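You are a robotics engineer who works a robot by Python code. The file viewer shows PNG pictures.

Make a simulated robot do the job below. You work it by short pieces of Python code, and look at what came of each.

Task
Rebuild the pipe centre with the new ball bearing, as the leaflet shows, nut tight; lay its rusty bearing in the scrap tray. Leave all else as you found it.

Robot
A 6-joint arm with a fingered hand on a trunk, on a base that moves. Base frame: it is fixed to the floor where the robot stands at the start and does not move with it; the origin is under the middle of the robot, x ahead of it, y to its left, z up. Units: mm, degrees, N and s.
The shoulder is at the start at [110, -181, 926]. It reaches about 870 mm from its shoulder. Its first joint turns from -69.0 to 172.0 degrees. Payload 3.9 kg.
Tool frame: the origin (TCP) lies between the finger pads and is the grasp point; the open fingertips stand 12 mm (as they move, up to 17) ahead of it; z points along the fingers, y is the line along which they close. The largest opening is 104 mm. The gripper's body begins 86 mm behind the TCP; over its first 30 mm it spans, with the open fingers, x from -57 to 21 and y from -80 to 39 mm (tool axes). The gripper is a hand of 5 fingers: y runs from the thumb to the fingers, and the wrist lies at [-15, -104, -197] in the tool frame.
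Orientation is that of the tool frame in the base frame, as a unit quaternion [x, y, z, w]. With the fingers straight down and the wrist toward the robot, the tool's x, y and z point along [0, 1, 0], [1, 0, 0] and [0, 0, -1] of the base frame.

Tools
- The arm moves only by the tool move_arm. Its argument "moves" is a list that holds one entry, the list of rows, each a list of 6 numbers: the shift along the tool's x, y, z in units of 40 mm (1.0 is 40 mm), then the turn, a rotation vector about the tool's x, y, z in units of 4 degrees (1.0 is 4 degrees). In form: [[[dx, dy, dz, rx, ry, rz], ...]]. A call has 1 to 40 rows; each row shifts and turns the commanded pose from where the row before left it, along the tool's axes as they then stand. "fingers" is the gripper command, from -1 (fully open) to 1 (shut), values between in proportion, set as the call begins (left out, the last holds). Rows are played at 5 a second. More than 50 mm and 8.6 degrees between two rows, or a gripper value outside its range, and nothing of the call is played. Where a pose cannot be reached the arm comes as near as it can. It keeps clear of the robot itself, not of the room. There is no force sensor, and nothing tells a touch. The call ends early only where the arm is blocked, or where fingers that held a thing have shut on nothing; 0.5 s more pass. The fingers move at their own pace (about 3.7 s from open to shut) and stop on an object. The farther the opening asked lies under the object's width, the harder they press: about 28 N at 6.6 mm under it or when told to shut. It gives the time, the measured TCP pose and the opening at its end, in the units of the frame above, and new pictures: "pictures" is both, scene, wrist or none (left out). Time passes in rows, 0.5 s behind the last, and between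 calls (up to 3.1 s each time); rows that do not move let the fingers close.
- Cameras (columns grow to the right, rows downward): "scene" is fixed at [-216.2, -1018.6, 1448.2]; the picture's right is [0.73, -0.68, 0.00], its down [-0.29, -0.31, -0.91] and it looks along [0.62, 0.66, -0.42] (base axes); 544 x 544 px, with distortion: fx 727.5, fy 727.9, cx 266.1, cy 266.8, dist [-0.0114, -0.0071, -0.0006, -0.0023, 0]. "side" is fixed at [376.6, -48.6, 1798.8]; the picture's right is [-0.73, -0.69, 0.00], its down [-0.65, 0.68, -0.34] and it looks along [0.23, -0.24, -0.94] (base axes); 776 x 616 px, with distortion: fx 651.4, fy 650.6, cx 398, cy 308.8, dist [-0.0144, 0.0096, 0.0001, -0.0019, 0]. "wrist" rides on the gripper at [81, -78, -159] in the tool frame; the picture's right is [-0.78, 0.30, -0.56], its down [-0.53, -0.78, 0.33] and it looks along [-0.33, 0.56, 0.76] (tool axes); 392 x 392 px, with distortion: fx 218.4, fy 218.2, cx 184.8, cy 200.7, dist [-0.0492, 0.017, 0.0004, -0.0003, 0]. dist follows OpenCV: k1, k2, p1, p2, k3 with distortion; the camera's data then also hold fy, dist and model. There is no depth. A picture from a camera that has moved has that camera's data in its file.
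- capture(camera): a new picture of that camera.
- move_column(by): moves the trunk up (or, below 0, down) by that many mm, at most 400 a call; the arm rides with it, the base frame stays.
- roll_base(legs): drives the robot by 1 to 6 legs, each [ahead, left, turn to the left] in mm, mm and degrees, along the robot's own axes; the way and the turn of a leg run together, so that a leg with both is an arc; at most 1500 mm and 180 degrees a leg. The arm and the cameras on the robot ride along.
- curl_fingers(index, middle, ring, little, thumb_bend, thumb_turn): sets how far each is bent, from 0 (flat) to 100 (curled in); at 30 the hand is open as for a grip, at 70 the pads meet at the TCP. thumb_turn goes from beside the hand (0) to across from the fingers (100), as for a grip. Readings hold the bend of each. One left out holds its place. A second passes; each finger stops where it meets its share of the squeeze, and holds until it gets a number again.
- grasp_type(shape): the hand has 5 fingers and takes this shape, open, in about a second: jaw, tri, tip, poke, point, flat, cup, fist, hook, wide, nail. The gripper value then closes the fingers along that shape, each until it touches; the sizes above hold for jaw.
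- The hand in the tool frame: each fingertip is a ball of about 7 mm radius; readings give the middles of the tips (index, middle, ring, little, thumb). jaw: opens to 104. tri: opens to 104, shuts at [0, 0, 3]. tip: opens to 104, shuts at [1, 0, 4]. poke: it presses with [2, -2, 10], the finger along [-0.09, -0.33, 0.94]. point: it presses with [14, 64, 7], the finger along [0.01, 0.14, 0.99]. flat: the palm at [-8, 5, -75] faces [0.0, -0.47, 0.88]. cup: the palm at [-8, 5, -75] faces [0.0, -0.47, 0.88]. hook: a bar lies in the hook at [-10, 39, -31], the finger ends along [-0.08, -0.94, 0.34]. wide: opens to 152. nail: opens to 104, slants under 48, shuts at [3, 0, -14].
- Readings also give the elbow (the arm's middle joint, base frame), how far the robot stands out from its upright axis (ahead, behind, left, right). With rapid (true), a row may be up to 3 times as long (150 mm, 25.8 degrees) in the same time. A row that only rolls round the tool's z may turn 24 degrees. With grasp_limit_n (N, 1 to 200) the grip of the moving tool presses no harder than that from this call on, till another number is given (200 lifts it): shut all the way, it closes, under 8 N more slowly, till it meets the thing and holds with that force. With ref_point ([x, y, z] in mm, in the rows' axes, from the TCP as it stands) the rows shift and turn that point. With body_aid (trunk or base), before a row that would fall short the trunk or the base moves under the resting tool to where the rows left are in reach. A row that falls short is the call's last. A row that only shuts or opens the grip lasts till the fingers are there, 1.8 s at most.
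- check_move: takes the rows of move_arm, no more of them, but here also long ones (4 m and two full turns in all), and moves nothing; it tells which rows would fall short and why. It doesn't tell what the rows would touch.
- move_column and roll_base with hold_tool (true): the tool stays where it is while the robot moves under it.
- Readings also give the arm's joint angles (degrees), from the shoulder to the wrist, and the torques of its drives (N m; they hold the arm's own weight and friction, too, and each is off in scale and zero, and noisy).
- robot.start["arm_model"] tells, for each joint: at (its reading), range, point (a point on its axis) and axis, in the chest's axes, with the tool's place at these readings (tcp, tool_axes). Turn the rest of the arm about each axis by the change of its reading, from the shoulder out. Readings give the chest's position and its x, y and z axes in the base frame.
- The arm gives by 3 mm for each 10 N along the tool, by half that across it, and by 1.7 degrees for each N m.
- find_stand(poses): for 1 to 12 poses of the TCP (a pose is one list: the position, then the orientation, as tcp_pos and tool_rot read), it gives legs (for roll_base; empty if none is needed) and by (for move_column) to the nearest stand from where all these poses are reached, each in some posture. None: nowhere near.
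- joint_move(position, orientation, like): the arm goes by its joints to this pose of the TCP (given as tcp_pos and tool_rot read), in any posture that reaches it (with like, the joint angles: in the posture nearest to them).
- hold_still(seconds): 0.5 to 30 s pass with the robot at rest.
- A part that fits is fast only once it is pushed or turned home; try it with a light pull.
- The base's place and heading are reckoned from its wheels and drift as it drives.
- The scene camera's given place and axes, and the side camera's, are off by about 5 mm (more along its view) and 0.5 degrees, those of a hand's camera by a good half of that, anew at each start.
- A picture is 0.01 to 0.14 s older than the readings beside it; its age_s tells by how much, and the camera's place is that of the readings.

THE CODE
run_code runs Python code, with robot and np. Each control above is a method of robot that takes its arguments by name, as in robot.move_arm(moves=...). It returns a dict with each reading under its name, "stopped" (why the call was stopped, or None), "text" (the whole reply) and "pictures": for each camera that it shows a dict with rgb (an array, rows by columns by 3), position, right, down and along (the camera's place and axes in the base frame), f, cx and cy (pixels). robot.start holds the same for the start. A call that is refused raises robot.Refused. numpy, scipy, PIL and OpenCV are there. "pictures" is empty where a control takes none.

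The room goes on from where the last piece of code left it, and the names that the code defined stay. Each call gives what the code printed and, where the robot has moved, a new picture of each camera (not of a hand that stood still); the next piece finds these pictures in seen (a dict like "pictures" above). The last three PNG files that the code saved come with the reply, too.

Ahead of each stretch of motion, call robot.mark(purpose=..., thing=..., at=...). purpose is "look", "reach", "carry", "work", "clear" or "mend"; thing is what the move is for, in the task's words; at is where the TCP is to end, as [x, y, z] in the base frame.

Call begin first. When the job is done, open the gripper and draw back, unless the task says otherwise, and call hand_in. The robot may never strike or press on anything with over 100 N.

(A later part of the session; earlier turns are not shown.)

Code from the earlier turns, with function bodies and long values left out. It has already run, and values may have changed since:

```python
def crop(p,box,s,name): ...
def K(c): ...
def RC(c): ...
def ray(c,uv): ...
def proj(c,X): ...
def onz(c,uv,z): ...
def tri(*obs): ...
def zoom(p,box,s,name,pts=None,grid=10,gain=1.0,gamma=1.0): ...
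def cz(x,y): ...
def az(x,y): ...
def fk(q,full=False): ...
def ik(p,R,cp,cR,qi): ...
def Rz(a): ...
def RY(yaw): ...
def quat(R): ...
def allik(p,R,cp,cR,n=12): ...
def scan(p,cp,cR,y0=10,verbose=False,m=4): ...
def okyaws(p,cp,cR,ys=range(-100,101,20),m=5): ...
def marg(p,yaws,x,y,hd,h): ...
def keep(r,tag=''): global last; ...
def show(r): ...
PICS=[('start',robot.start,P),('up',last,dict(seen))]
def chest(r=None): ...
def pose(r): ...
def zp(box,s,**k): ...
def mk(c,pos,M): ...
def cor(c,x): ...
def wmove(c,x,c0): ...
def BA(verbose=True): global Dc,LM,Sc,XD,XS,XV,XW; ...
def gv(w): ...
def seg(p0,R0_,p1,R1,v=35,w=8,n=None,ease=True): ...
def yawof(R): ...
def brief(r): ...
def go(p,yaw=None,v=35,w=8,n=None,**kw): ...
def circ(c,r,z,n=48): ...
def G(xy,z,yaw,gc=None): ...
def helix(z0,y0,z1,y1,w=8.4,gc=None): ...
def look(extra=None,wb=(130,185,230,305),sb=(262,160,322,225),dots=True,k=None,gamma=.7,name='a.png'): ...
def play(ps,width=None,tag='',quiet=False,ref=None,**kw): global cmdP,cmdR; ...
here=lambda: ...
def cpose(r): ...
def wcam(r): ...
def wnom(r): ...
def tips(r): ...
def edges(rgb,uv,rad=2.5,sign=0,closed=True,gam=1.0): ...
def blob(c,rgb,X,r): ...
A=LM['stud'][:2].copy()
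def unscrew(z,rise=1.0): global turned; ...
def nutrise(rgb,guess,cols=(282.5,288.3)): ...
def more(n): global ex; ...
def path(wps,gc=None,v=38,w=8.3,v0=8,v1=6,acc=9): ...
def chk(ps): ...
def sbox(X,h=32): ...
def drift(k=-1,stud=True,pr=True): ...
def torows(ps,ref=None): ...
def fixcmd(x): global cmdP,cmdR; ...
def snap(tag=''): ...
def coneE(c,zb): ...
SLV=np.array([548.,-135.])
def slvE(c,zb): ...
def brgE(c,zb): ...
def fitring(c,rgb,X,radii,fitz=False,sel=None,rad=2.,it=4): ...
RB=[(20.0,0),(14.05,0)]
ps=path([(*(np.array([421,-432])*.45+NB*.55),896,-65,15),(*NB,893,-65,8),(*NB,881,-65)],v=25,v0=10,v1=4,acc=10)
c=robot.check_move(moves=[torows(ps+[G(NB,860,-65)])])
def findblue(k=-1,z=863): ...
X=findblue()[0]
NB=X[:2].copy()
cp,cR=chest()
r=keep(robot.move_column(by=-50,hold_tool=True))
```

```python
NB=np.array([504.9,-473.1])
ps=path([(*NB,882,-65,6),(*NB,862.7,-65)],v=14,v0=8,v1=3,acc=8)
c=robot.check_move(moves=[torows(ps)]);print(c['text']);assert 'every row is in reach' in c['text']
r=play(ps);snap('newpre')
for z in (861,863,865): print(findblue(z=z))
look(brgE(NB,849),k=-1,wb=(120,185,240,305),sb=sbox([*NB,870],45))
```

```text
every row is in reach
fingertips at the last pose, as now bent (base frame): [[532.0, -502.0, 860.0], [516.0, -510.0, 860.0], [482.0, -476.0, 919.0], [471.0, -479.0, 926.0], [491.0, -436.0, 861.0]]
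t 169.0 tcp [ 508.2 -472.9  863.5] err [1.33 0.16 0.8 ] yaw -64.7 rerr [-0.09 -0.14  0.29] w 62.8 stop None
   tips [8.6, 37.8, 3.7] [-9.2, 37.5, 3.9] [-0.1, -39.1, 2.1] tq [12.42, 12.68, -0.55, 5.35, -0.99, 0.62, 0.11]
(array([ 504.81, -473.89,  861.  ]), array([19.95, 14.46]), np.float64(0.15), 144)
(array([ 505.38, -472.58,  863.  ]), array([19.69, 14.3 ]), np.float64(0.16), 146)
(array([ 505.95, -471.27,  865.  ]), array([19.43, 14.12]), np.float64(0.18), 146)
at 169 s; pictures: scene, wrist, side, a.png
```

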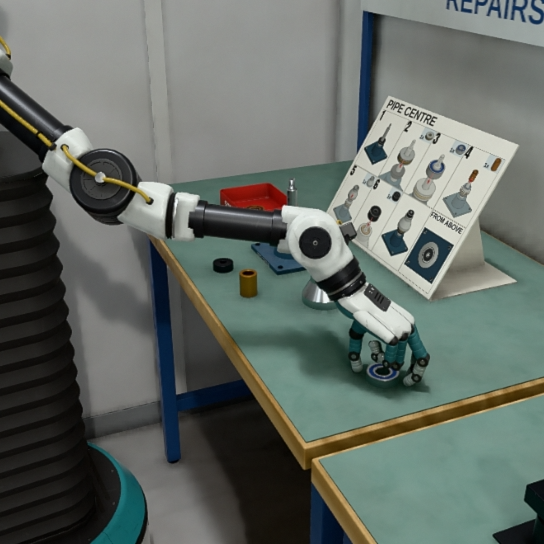

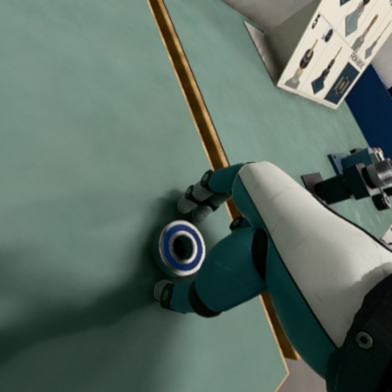

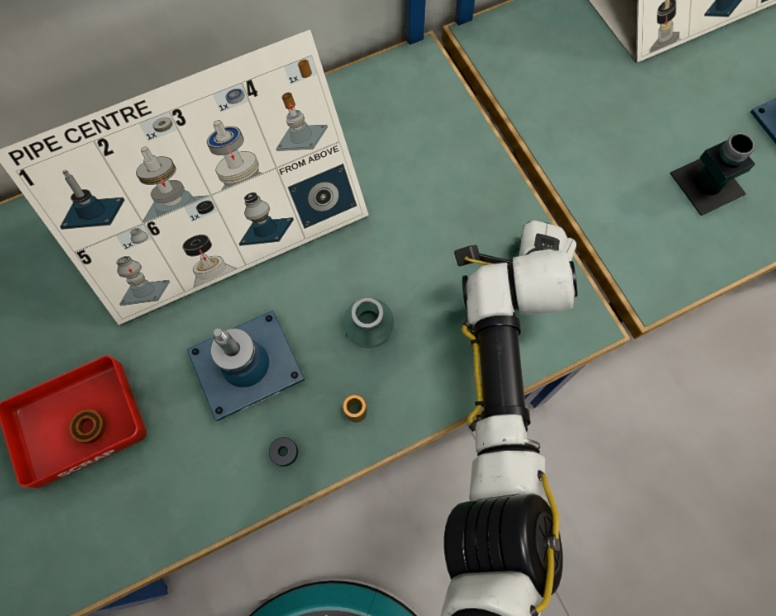

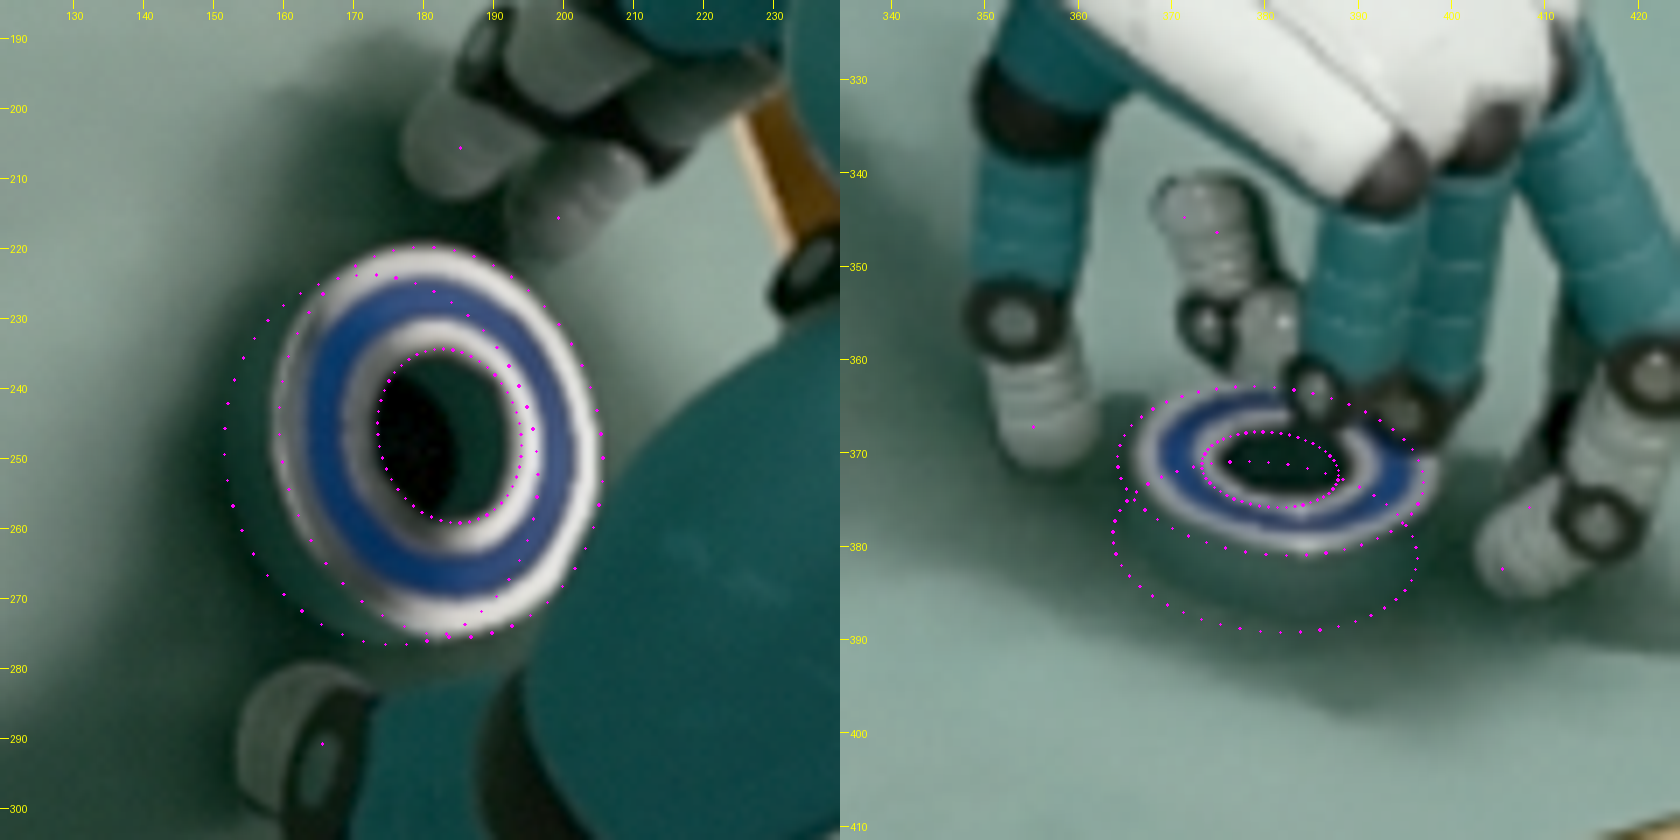

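```python
r=play(here(),width=24,grasp_limit_n=14,pictures='both',tag='newgrip')
print(findblue());assert r['grip_width']>33
robot.mark(purpose='carry',thing='new ball bearing',at=[*A.tolist(),952])
ps=path([(*NB,925,-65,35),(590,-300,1015,-55,80),(*A,1056,-45,30),(*A,1035,-45)],v=36,v0=4,v1=3,acc=8);assert chk(ps)
print(np.array([p for p,R in ps]).round(0).tolist())
c=robot.check_move(moves=[torows(ps)]);assert 'every row is in reach' in c['text']
r=play(ps);snap('newover');x,c=drift(stud=False)
print(findblue(z=1035))
look(brgE(A,1021),k=-1,wb=(100,185,230,315),sb=(242,135,342,235))
```

```text
t 170.3 tcp [ 506.7 -470.9  864.9] err [-0.17  2.16  2.2 ] yaw -64.7 rerr [ 0.02 -0.11  0.29] w 38.1 stop None
   tips [8.8, 23.5, 4.2] [-9.1, 26.5, 3.7] [-0.1, -28.4, 3.5] tq [13.32, 12.82, -0.48, 5.28, -1.08, 0.68, 0.06]
(array([ 505.15, -472.43,  863.  ]), array([19.79, 14.3 ]), np.float64(0.16), 142)
rows 23 min [  22.   -4.    0.   38.  -21. -100.   21.] max [ 38.  47.   0.  99.  23. -48.  38.] err 0.0
[[507.0, -473.0, 868.0], [507.0, -473.0, 878.0], [507.0, -473.0, 891.0], [508.0, -471.0, 908.0], [512.0, -462.0, 926.0], [521.0, -444.0, 940.0], [533.0, -421.0, 952.0], [546.0, -394.0, 966.0], [560.0, -366.0, 981.0], [574.0, -337.0, 995.0], [589.0, -308.0, 1007.0], [605.0, -278.0, 1016.0], [621.0, -248.0, 1024.0], [638.0, -217.0, 1030.0], [654.0, -188.0, 1035.0], [669.0, -161.0, 1040.0], [682.0, -137.0, 1045.0], [694.0, -116.0, 1048.0], [703.0, -99.0, 1052.0], [711.0, -85.0, 1053.0], [717.0, -75.0, 1048.0], [717.0, -75.0, 1040.0], [717.0, -75.0, 1035.0]]
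t 175.5 tcp [ 715.1  -72.6 1037.4] err [-1.89  2.04  2.4 ] yaw -45.0 rerr [-0.19  0.17  0.03] w 38.2 stop None
   tips [9.2, 25.3, 4.2] [-9.1, 26.5, 3.7] [-0.1, -28.4, 3.5] tq [16.93, -0.63, -0.44, 5.65, -1.0, 0.79, 0.06]
drift [-0.88  0.9   1.13 -0.16  0.24  0.1 ] ['b1', 'b2', 'b4'] res [ 0.07  0.04  0.08 -0.06 -0.2   0.01]
(array([ 715.19,  -74.92, 1035.  ]), array([19.89, 14.34]), np.float64(0.19), 143)
at 175 s; pictures: scene, wrist, side, a.png
```

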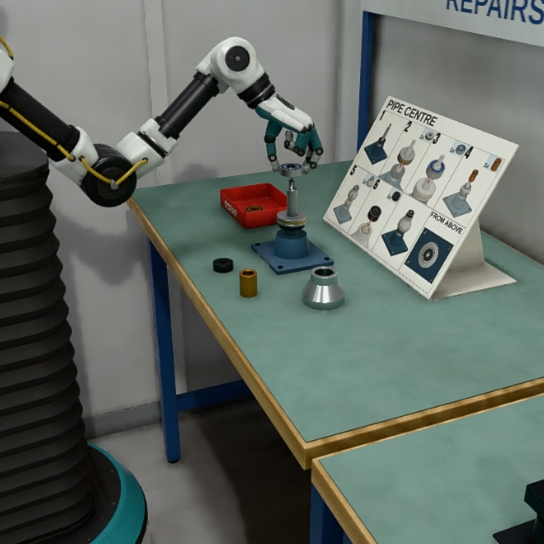

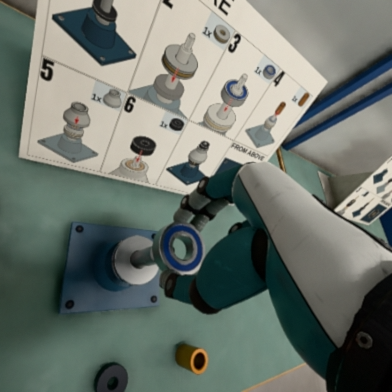

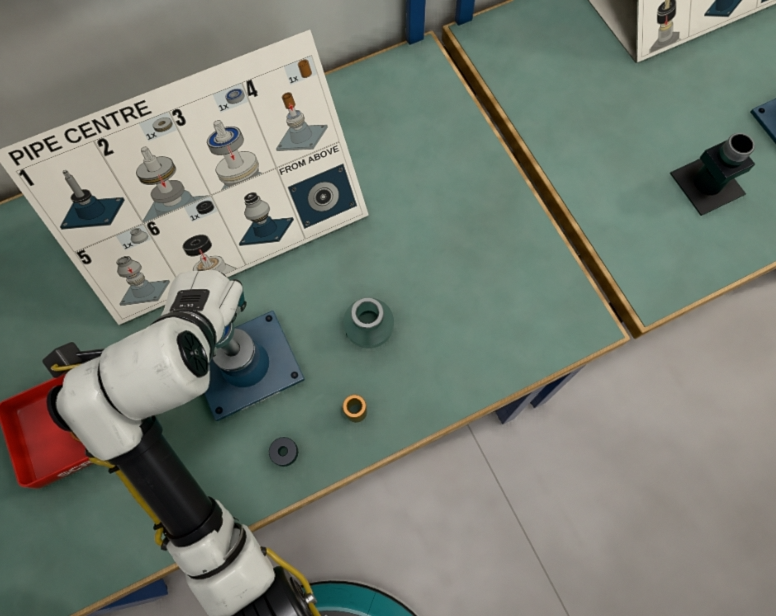

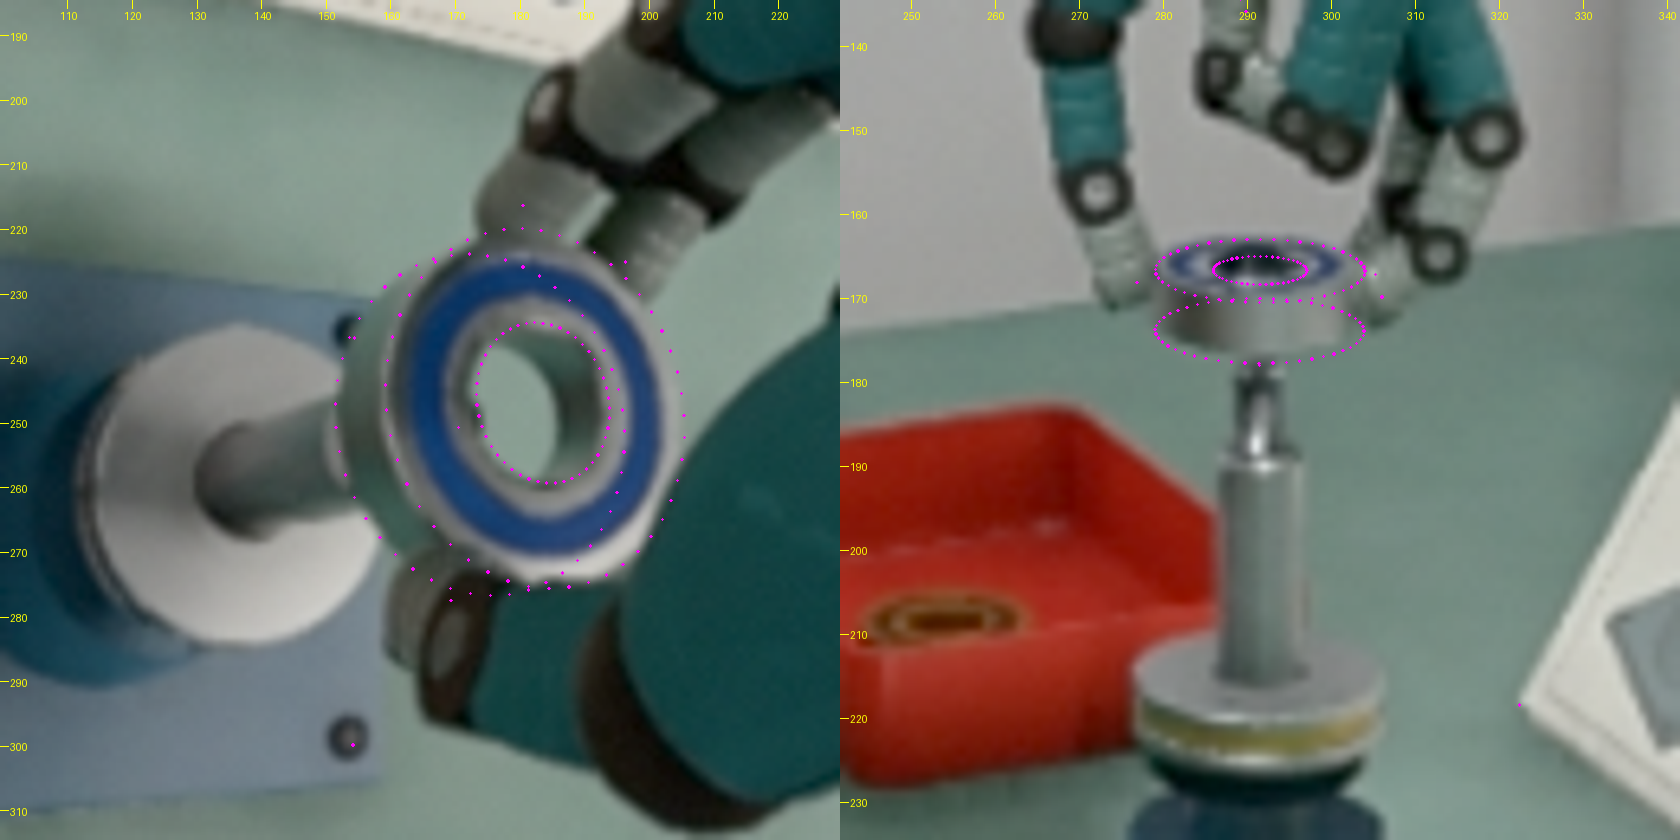

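```python
fixcmd([-.8,.9,1.1,-.1,.12,0])
GC=np.array([-1.6,-1.0,0])
r=play(path([(*A,1008.5,-45)],v=10,v0=4,v1=3,acc=4));snap('newsh');x,c=drift()
print(fitring(c,PICS[-1][2]['wrist']['rgb'],[*A,1008.5+x[2]],RB,rad=1.5),A)
look(brgE(A,994.5),k=-1,wb=(120,195,230,305),sb=(257,155,327,225))
```

```text
t 177.6 tcp [ 717.4  -74.2 1007.9] err [ 0.41  0.72 -0.6 ] yaw -45.0 rerr [ 0.3  -0.12  0.03] w 38.0 stop None
   tips [9.2, 25.3, 4.2] [-9.1, 26.5, 3.7] [-0.1, -28.4, 3.5] tq [16.46, 0.23, -0.38, 5.58, -0.93, 0.85, 0.08]
drift [ 0.4   0.77  0.13  0.42 -0.13  0.12] ['b1', 'b2', 'b4', 'stud'] res [ 0.08  0.04 -0.05 -0.14 -0.21  0.09  0.06 -0.02]
(array([ 715.62,  -74.22, 1008.63]), array([19.77, 14.3 ]), np.float64(0.2), 145) [715.15 -75.35]
at 178 s; pictures: scene, wrist, side, a.png
```

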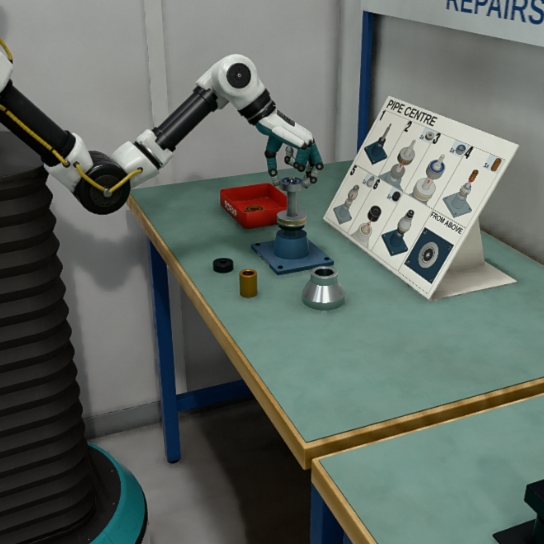

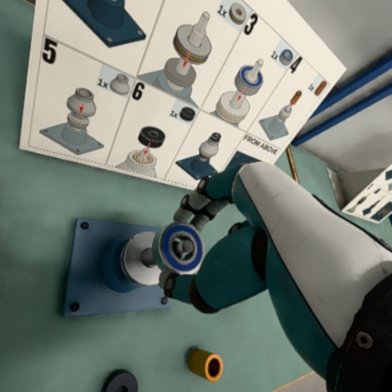

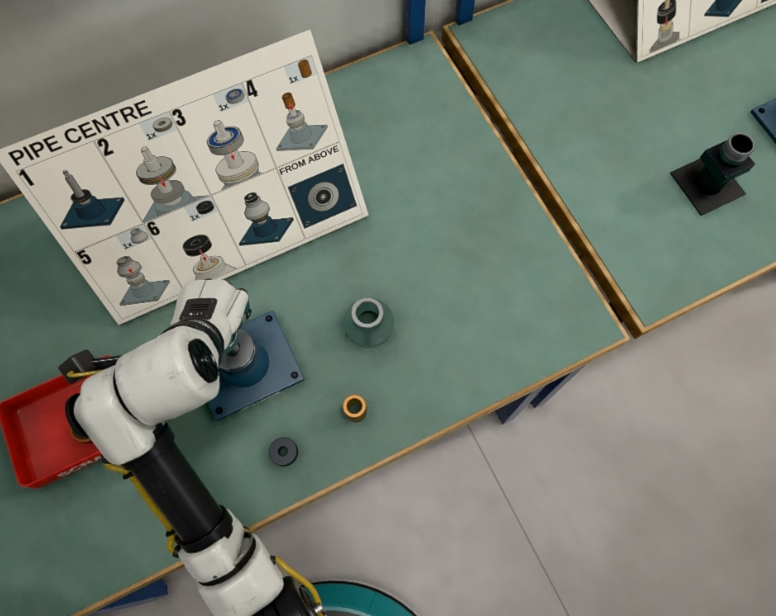

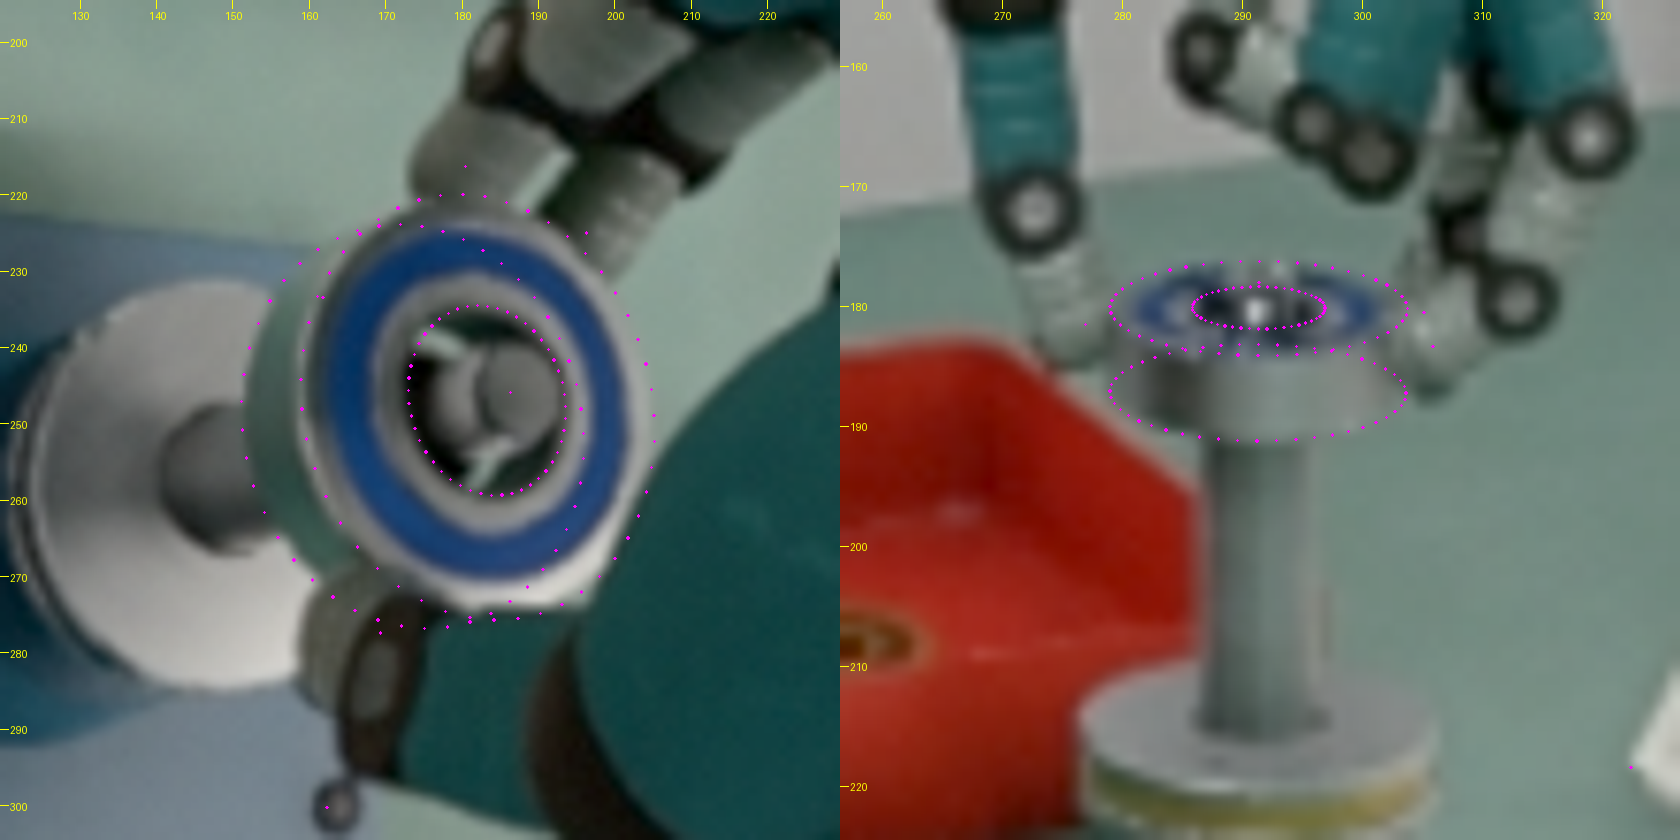

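```python
fixcmd([.4,.75,0,.12,-.04,0])
r=play([G(A,z,-45) for z in (1007.5,1006,1004.5,1003,1001.5,1000)]);snap('newin');x,c=drift()
print(fitring(c,PICS[-1][2]['wrist']['rgb'],[*A,1000+x[2]],RB,rad=1.5),A)
look(brgE(A,986),k=-1,wb=(120,195,230,305),sb=(257,155,327,225))
```

```text
t 179.1 tcp [716.  -74.1 999.7] err [-0.99  0.82 -0.3 ] yaw -45.0 rerr [ 0.3  -0.12  0.03] w 38.0 stop None
   tips [9.2, 25.3, 4.2] [-9.1, 26.5, 3.7] [1.2, -28.6, 3.1] tq [15.85, -0.3, -0.51, 6.07, -1.1, 0.76, 0.06]
drift [-0.45 -0.1   1.24  0.43 -0.16  0.13] ['b1', 'b2', 'b4', 'stud'] res [ 0.05 -0.   -0.1  -0.08 -0.16  0.23  0.12 -0.05]
(array([ 714.83,  -75.12, 1001.24]), array([19.76, 14.25]), np.float64(0.15), 145) [715.15 -75.35]
at 179 s; pictures: scene, wrist, side, a.png
```

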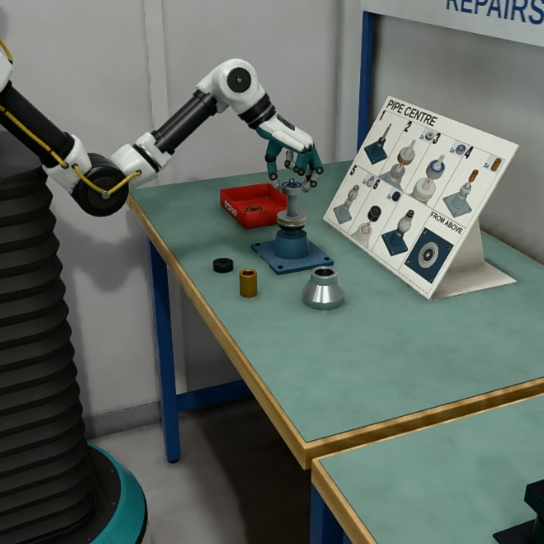

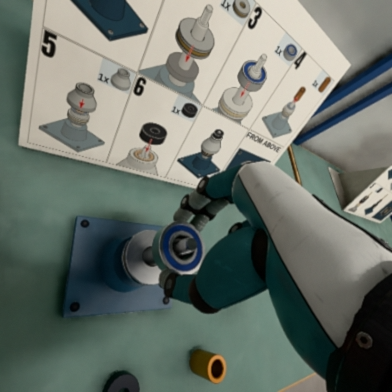

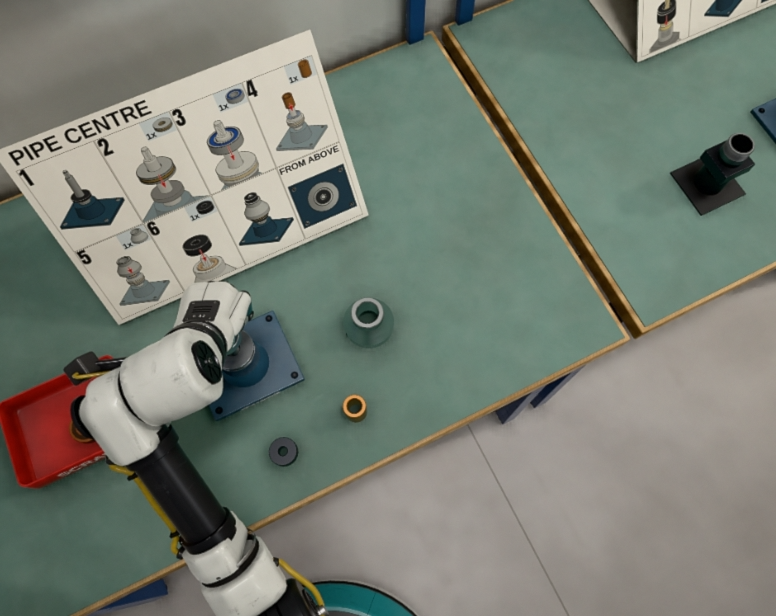

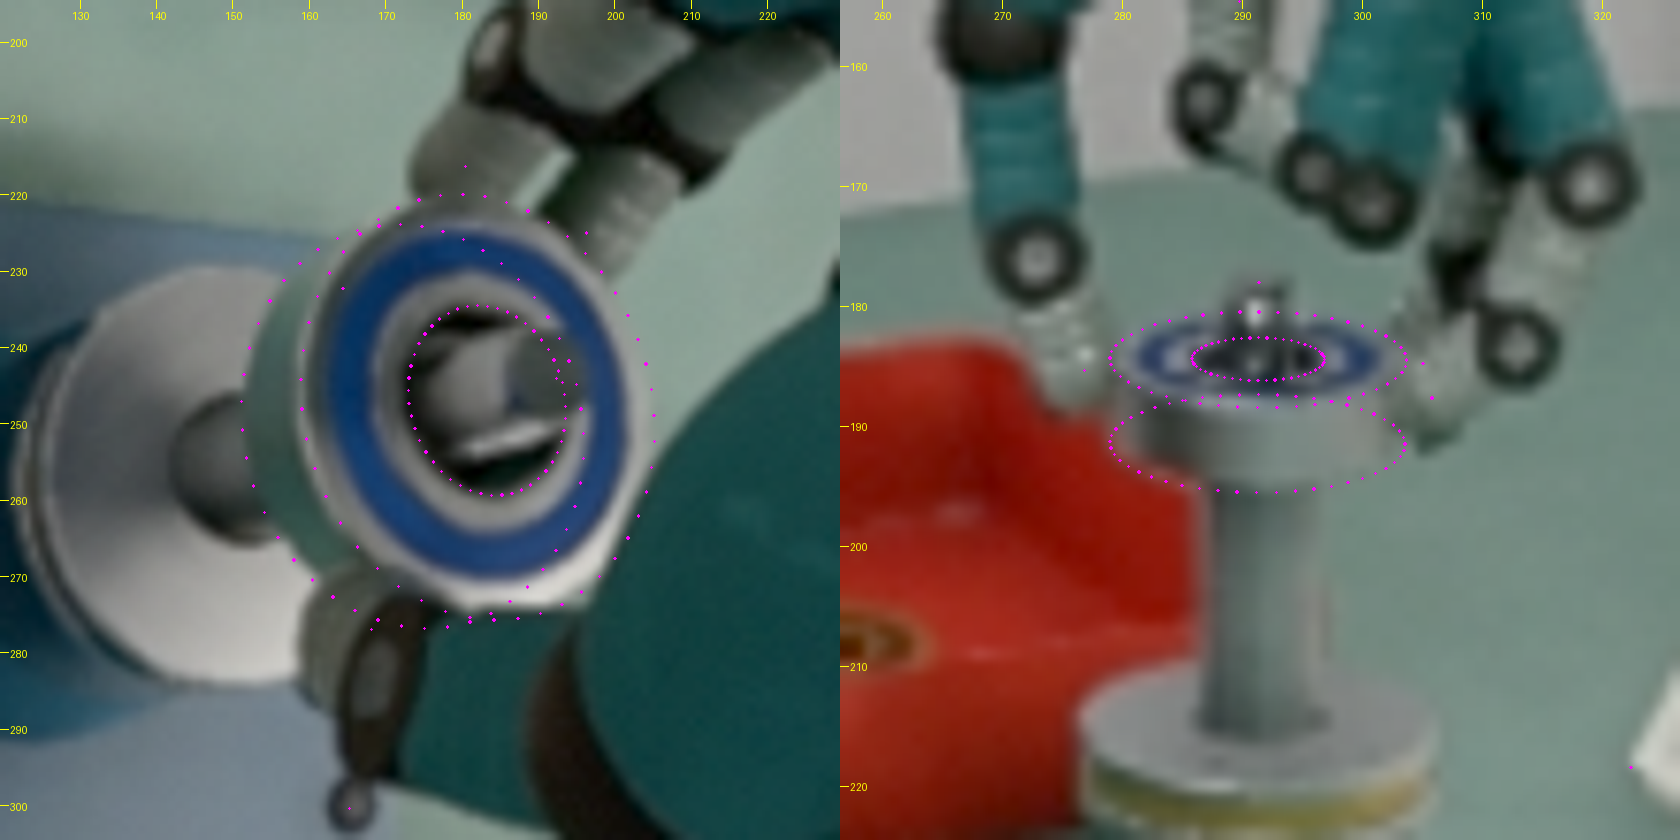

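```python
r=play([G(A,z,-45) for z in (998,995,992)],pictures='both',tag='newin2');x,c=drift()
assert x[2]<2.6
r=play(path([(*A,950.3,-45)],v=7,v0=3,v1=1.5,acc=3));snap('newseat');x,c=drift(stud=False)
look(brgE(A,938.3),k=-1,wb=(120,185,240,305),sb=(252,155,332,235))
```

```text
t 179.9 tcp [716.3 -74.5 992.6] err [-0.69  0.42  0.6 ] yaw -45.0 rerr [ 0.3  -0.12  0.03] w 37.9 stop None
   tips [9.2, 25.3, 4.2] [-9.1, 26.5, 3.7] [1.2, -28.6, 3.1] tq [16.1, 0.33, -0.38, 5.77, -1.07, 0.84, 0.1]
drift [-0.58 -0.2   0.52  0.37 -0.15  0.06] ['b1', 'b4', 'stud'] res [ 0.04 -0.17 -0.3   0.2   0.09  0.  ]
t 181.9 tcp [715.2 -74.3 953.3] err [-1.79  0.62  3.  ] yaw -45.0 rerr [-0.27 -0.24  0.03] w 36.6 stop None
   tips [9.5, 24.7, 4.7] [-9.0, 25.7, 4.9] [0.0, -28.7, 2.3] tq [12.85, -0.52, -0.46, 5.08, -1.05, 0.22, 0.06]
drift [ 0.45 -0.38  2.96 -0.36 -0.26  0.17] ['b1', 'b2', 'b4'] res [ 0.03  0.01  0.16 -0.11 -0.2   0.06]
at 182 s; pictures: scene, wrist, side, a.png
```

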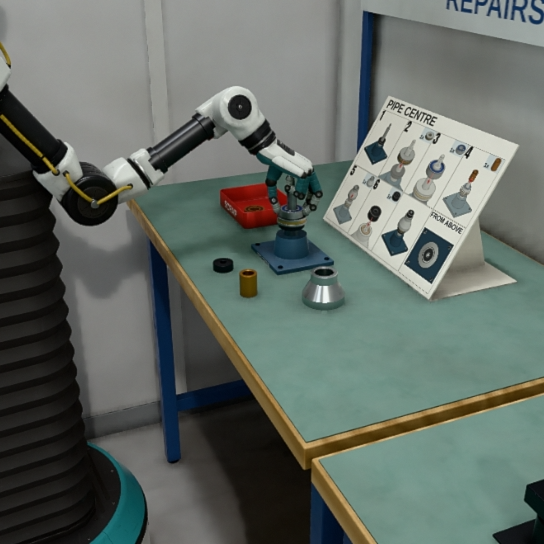

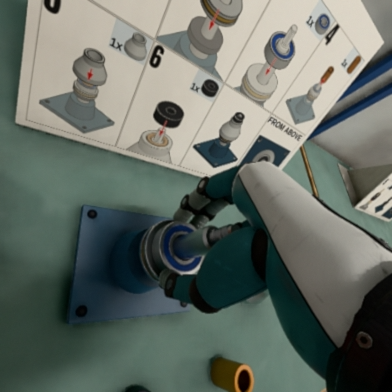

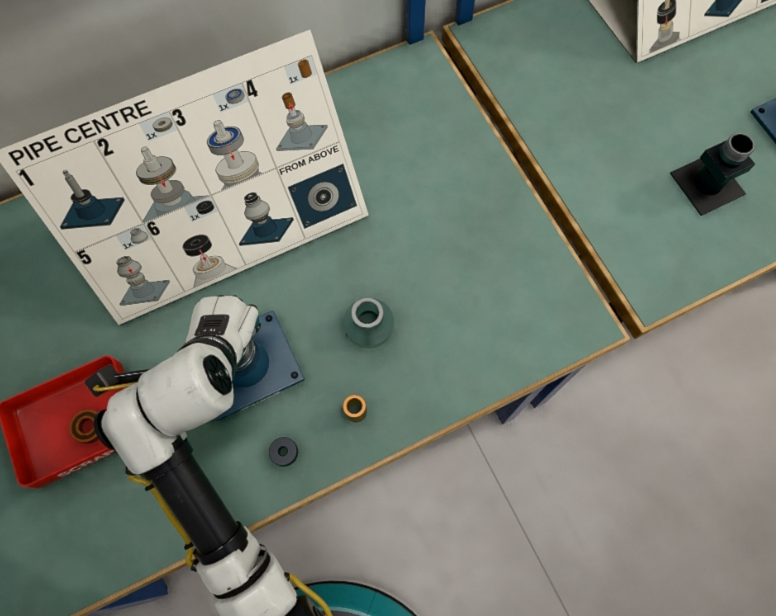

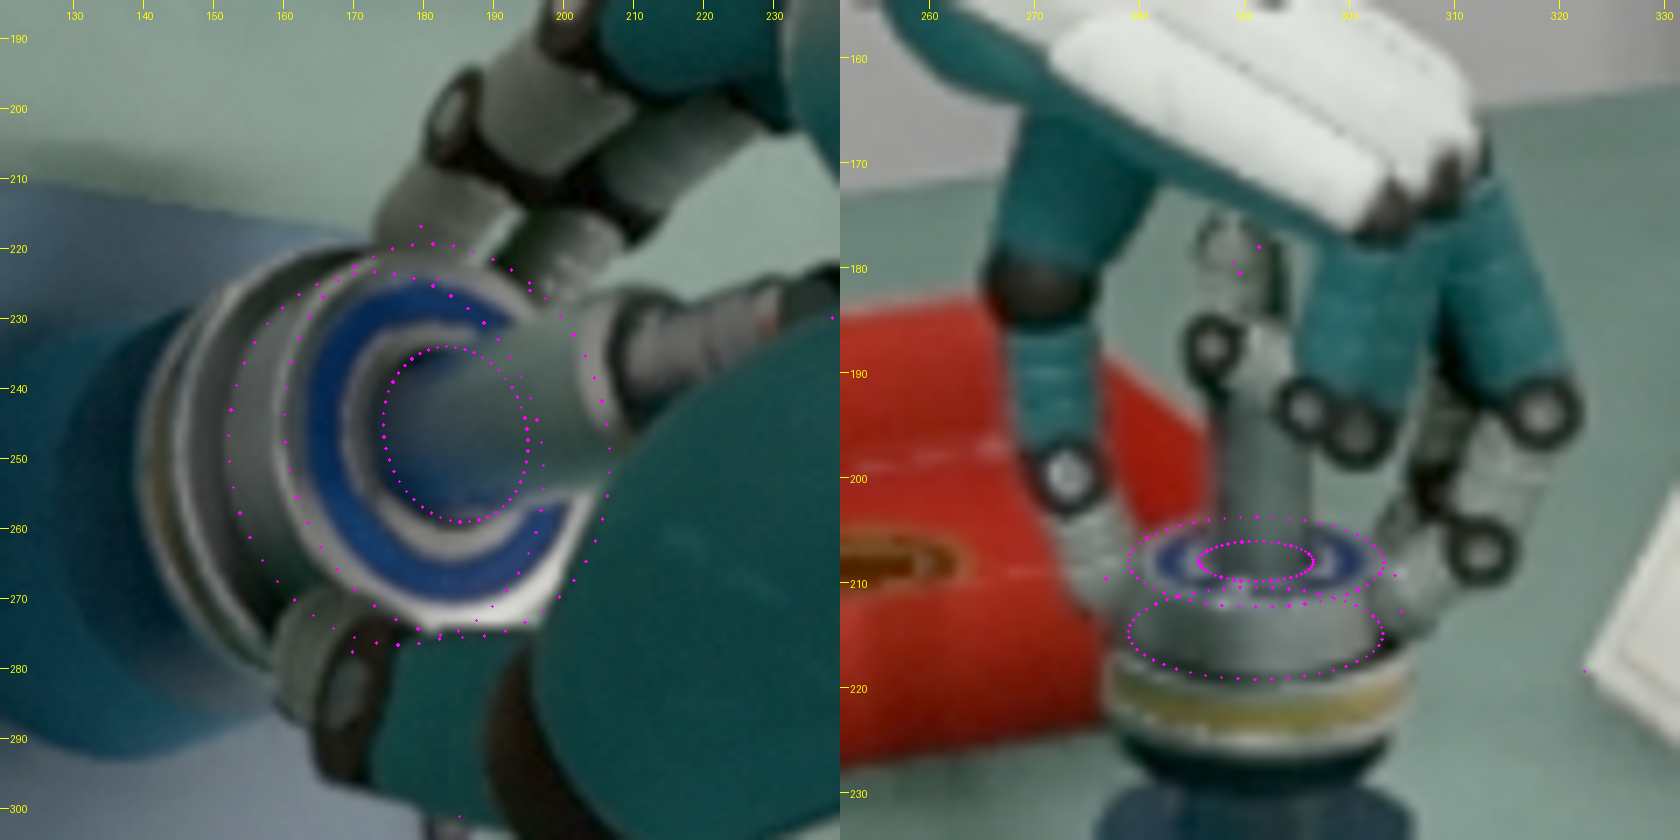

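```python
robot.mark(purpose='clear',thing='new ball bearing',at=[*A.tolist(),1040])
r=play([G(A,952.3,-45)]*4,width=58,quiet=True)
robot.mark(purpose='reach',thing='bronze sleeve of the pipe centre',at=[*SLV.tolist(),886])
GC=np.array([-2.2,-1.6,0])
ps=path([(*A,1060,-45,28),(*(A+(SLV-A)*.5),1055,-45,40),(*SLV,990,-45,60),(*SLV,910,-45)],v=40,v0=10,v1=5,acc=11);assert chk(ps)
r=play(ps,width=54);snap('slvhover2')
r_,pp=PICS[-1][1:]
print(fitring(wcam(r_),pp['wrist']['rgb'],[*SLV,891.5],[(10.3,0)],rad=2.5))
look(slvE(SLV,850),k=-1,wb=(110,195,220,305),sb=sbox([*SLV,890],40))
look(brgE(A,938.3),k=-1,wb=(0,0,150,150),sb=(252,165,332,245),name='b.png',dots=False)
```

```text
rows 14 min [  -0.   -3.    0.   91.  -21. -107.   20.] max [ 37.  25.   0. 123.   6. -84.  37.] err 0.0
t 187.2 tcp [ 550.  -133.8  909.8] err [-0.69  0.78 -0.2 ] yaw -45.0 rerr [-0.17 -0.19  0.03] w 53.5 stop None
   tips [8.8, 33.8, 4.1] [-8.7, 33.6, 4.0] [0.1, -35.6, 2.3] tq [8.59, 5.89, -0.45, 5.61, -1.08, 0.51, 0.09]
(array([ 546.42, -136.15,  891.5 ]), array([10.76]), np.float64(0.16), 73)
at 187 s; pictures: scene, wrist, side, a.png, b.png
```

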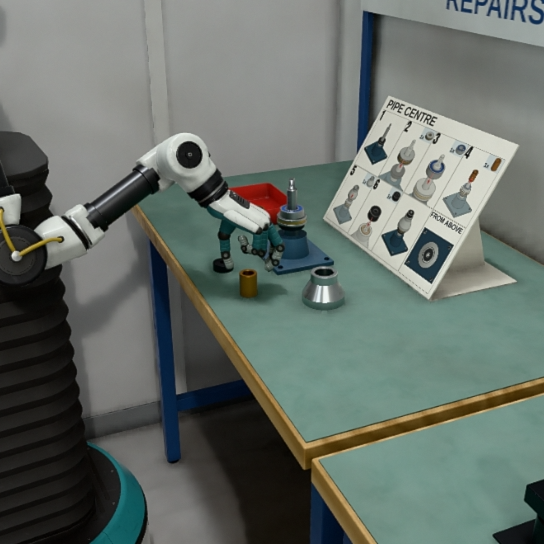

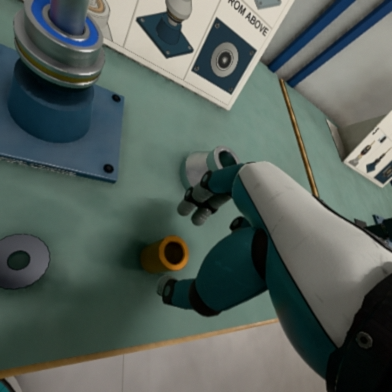

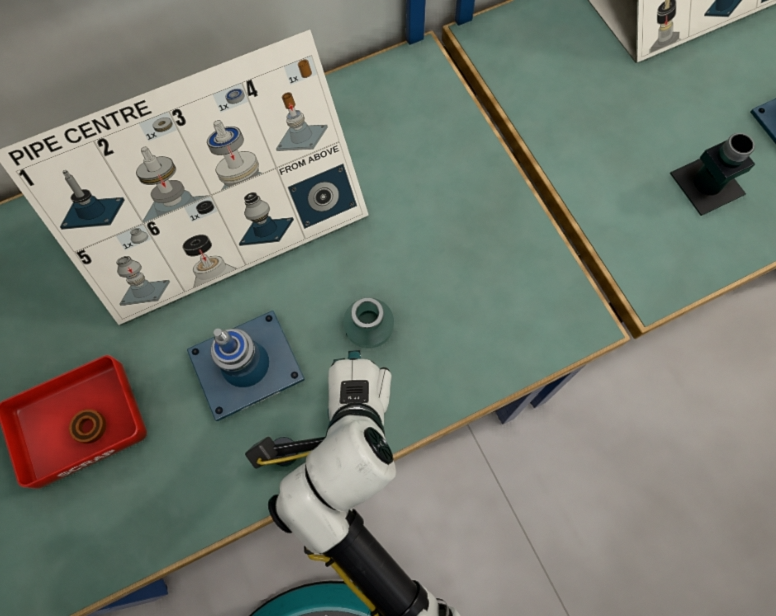

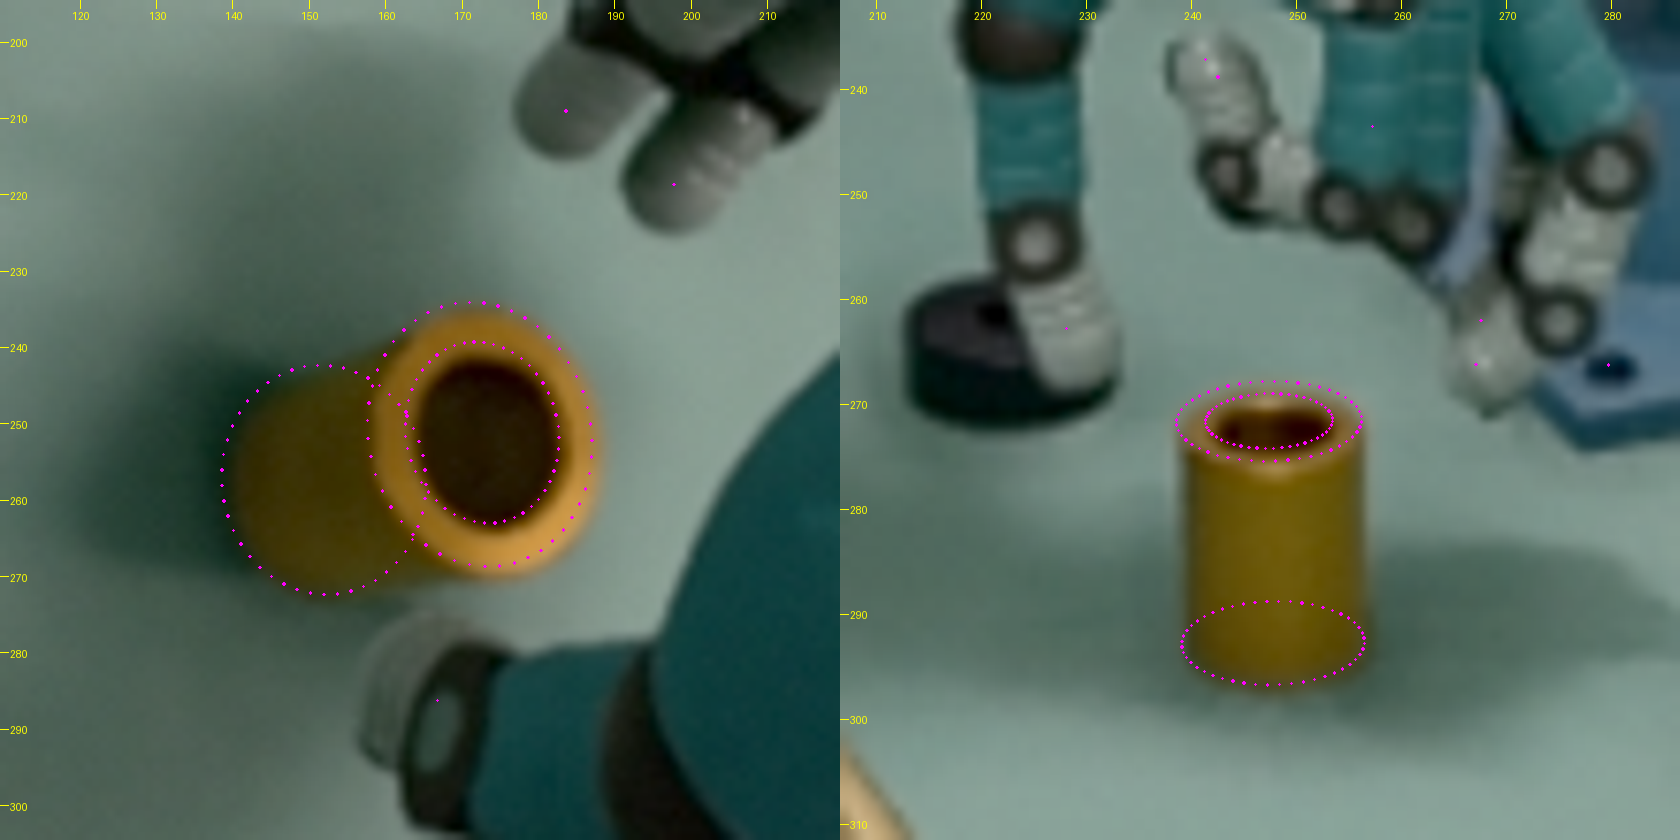

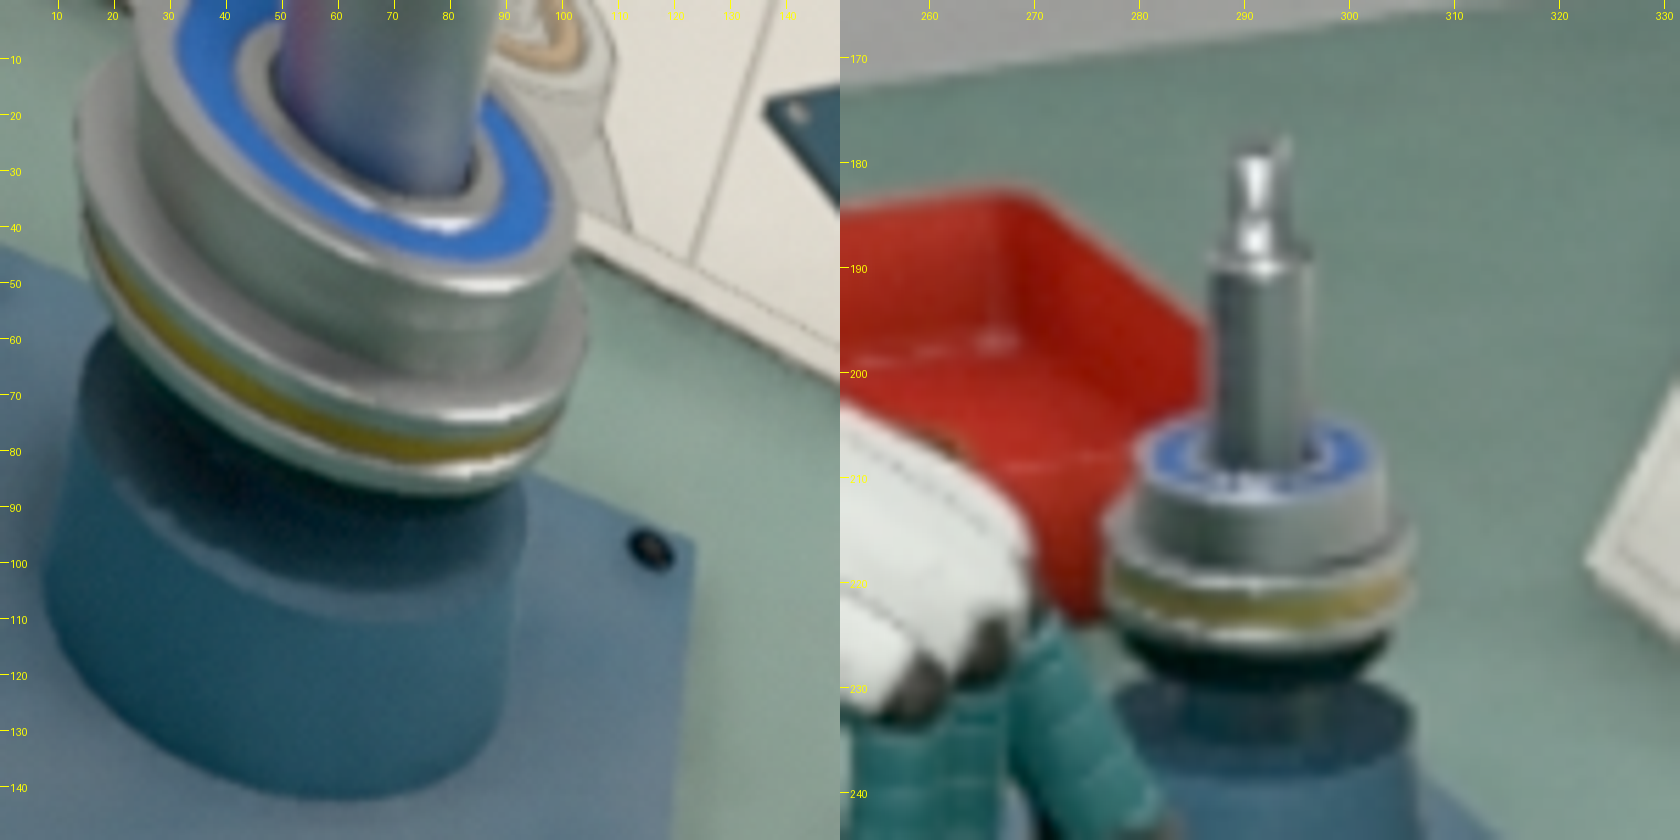

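```python
SLV2=np.array([546.9,-135.8])
r=play(path([(*SLV2,886.5,-45)],v0=8,v1=4),width=44,quiet=True,pictures='both',tag='slvpre2')
r=play(here(),width=12,grasp_limit_n=12);snap('slvgrip2')
look(slvE(SLV2,850),k=-2,wb=(110,195,220,305),sb=sbox([*SLV,880],36))
look(slvE(SLV2,850),k=-1,wb=(110,195,220,305),sb=sbox([*SLV,880],36),name='b.png')
```

```text
t 189.4 tcp [ 550.4 -134.8  886.6] err [0.81 0.58 0.1 ] yaw -45.1 rerr [-0.17 -0.19 -0.08] w 27.7 stop None
   tips [8.9, 17.9, 4.0] [-9.2, 20.4, 2.9] [1.1, -18.8, 2.1] tq [8.1, 5.17, -0.34, 6.55, -1.39, 0.71, 0.05]
at 189 s; pictures: scene, wrist, side, a.png, b.png
```

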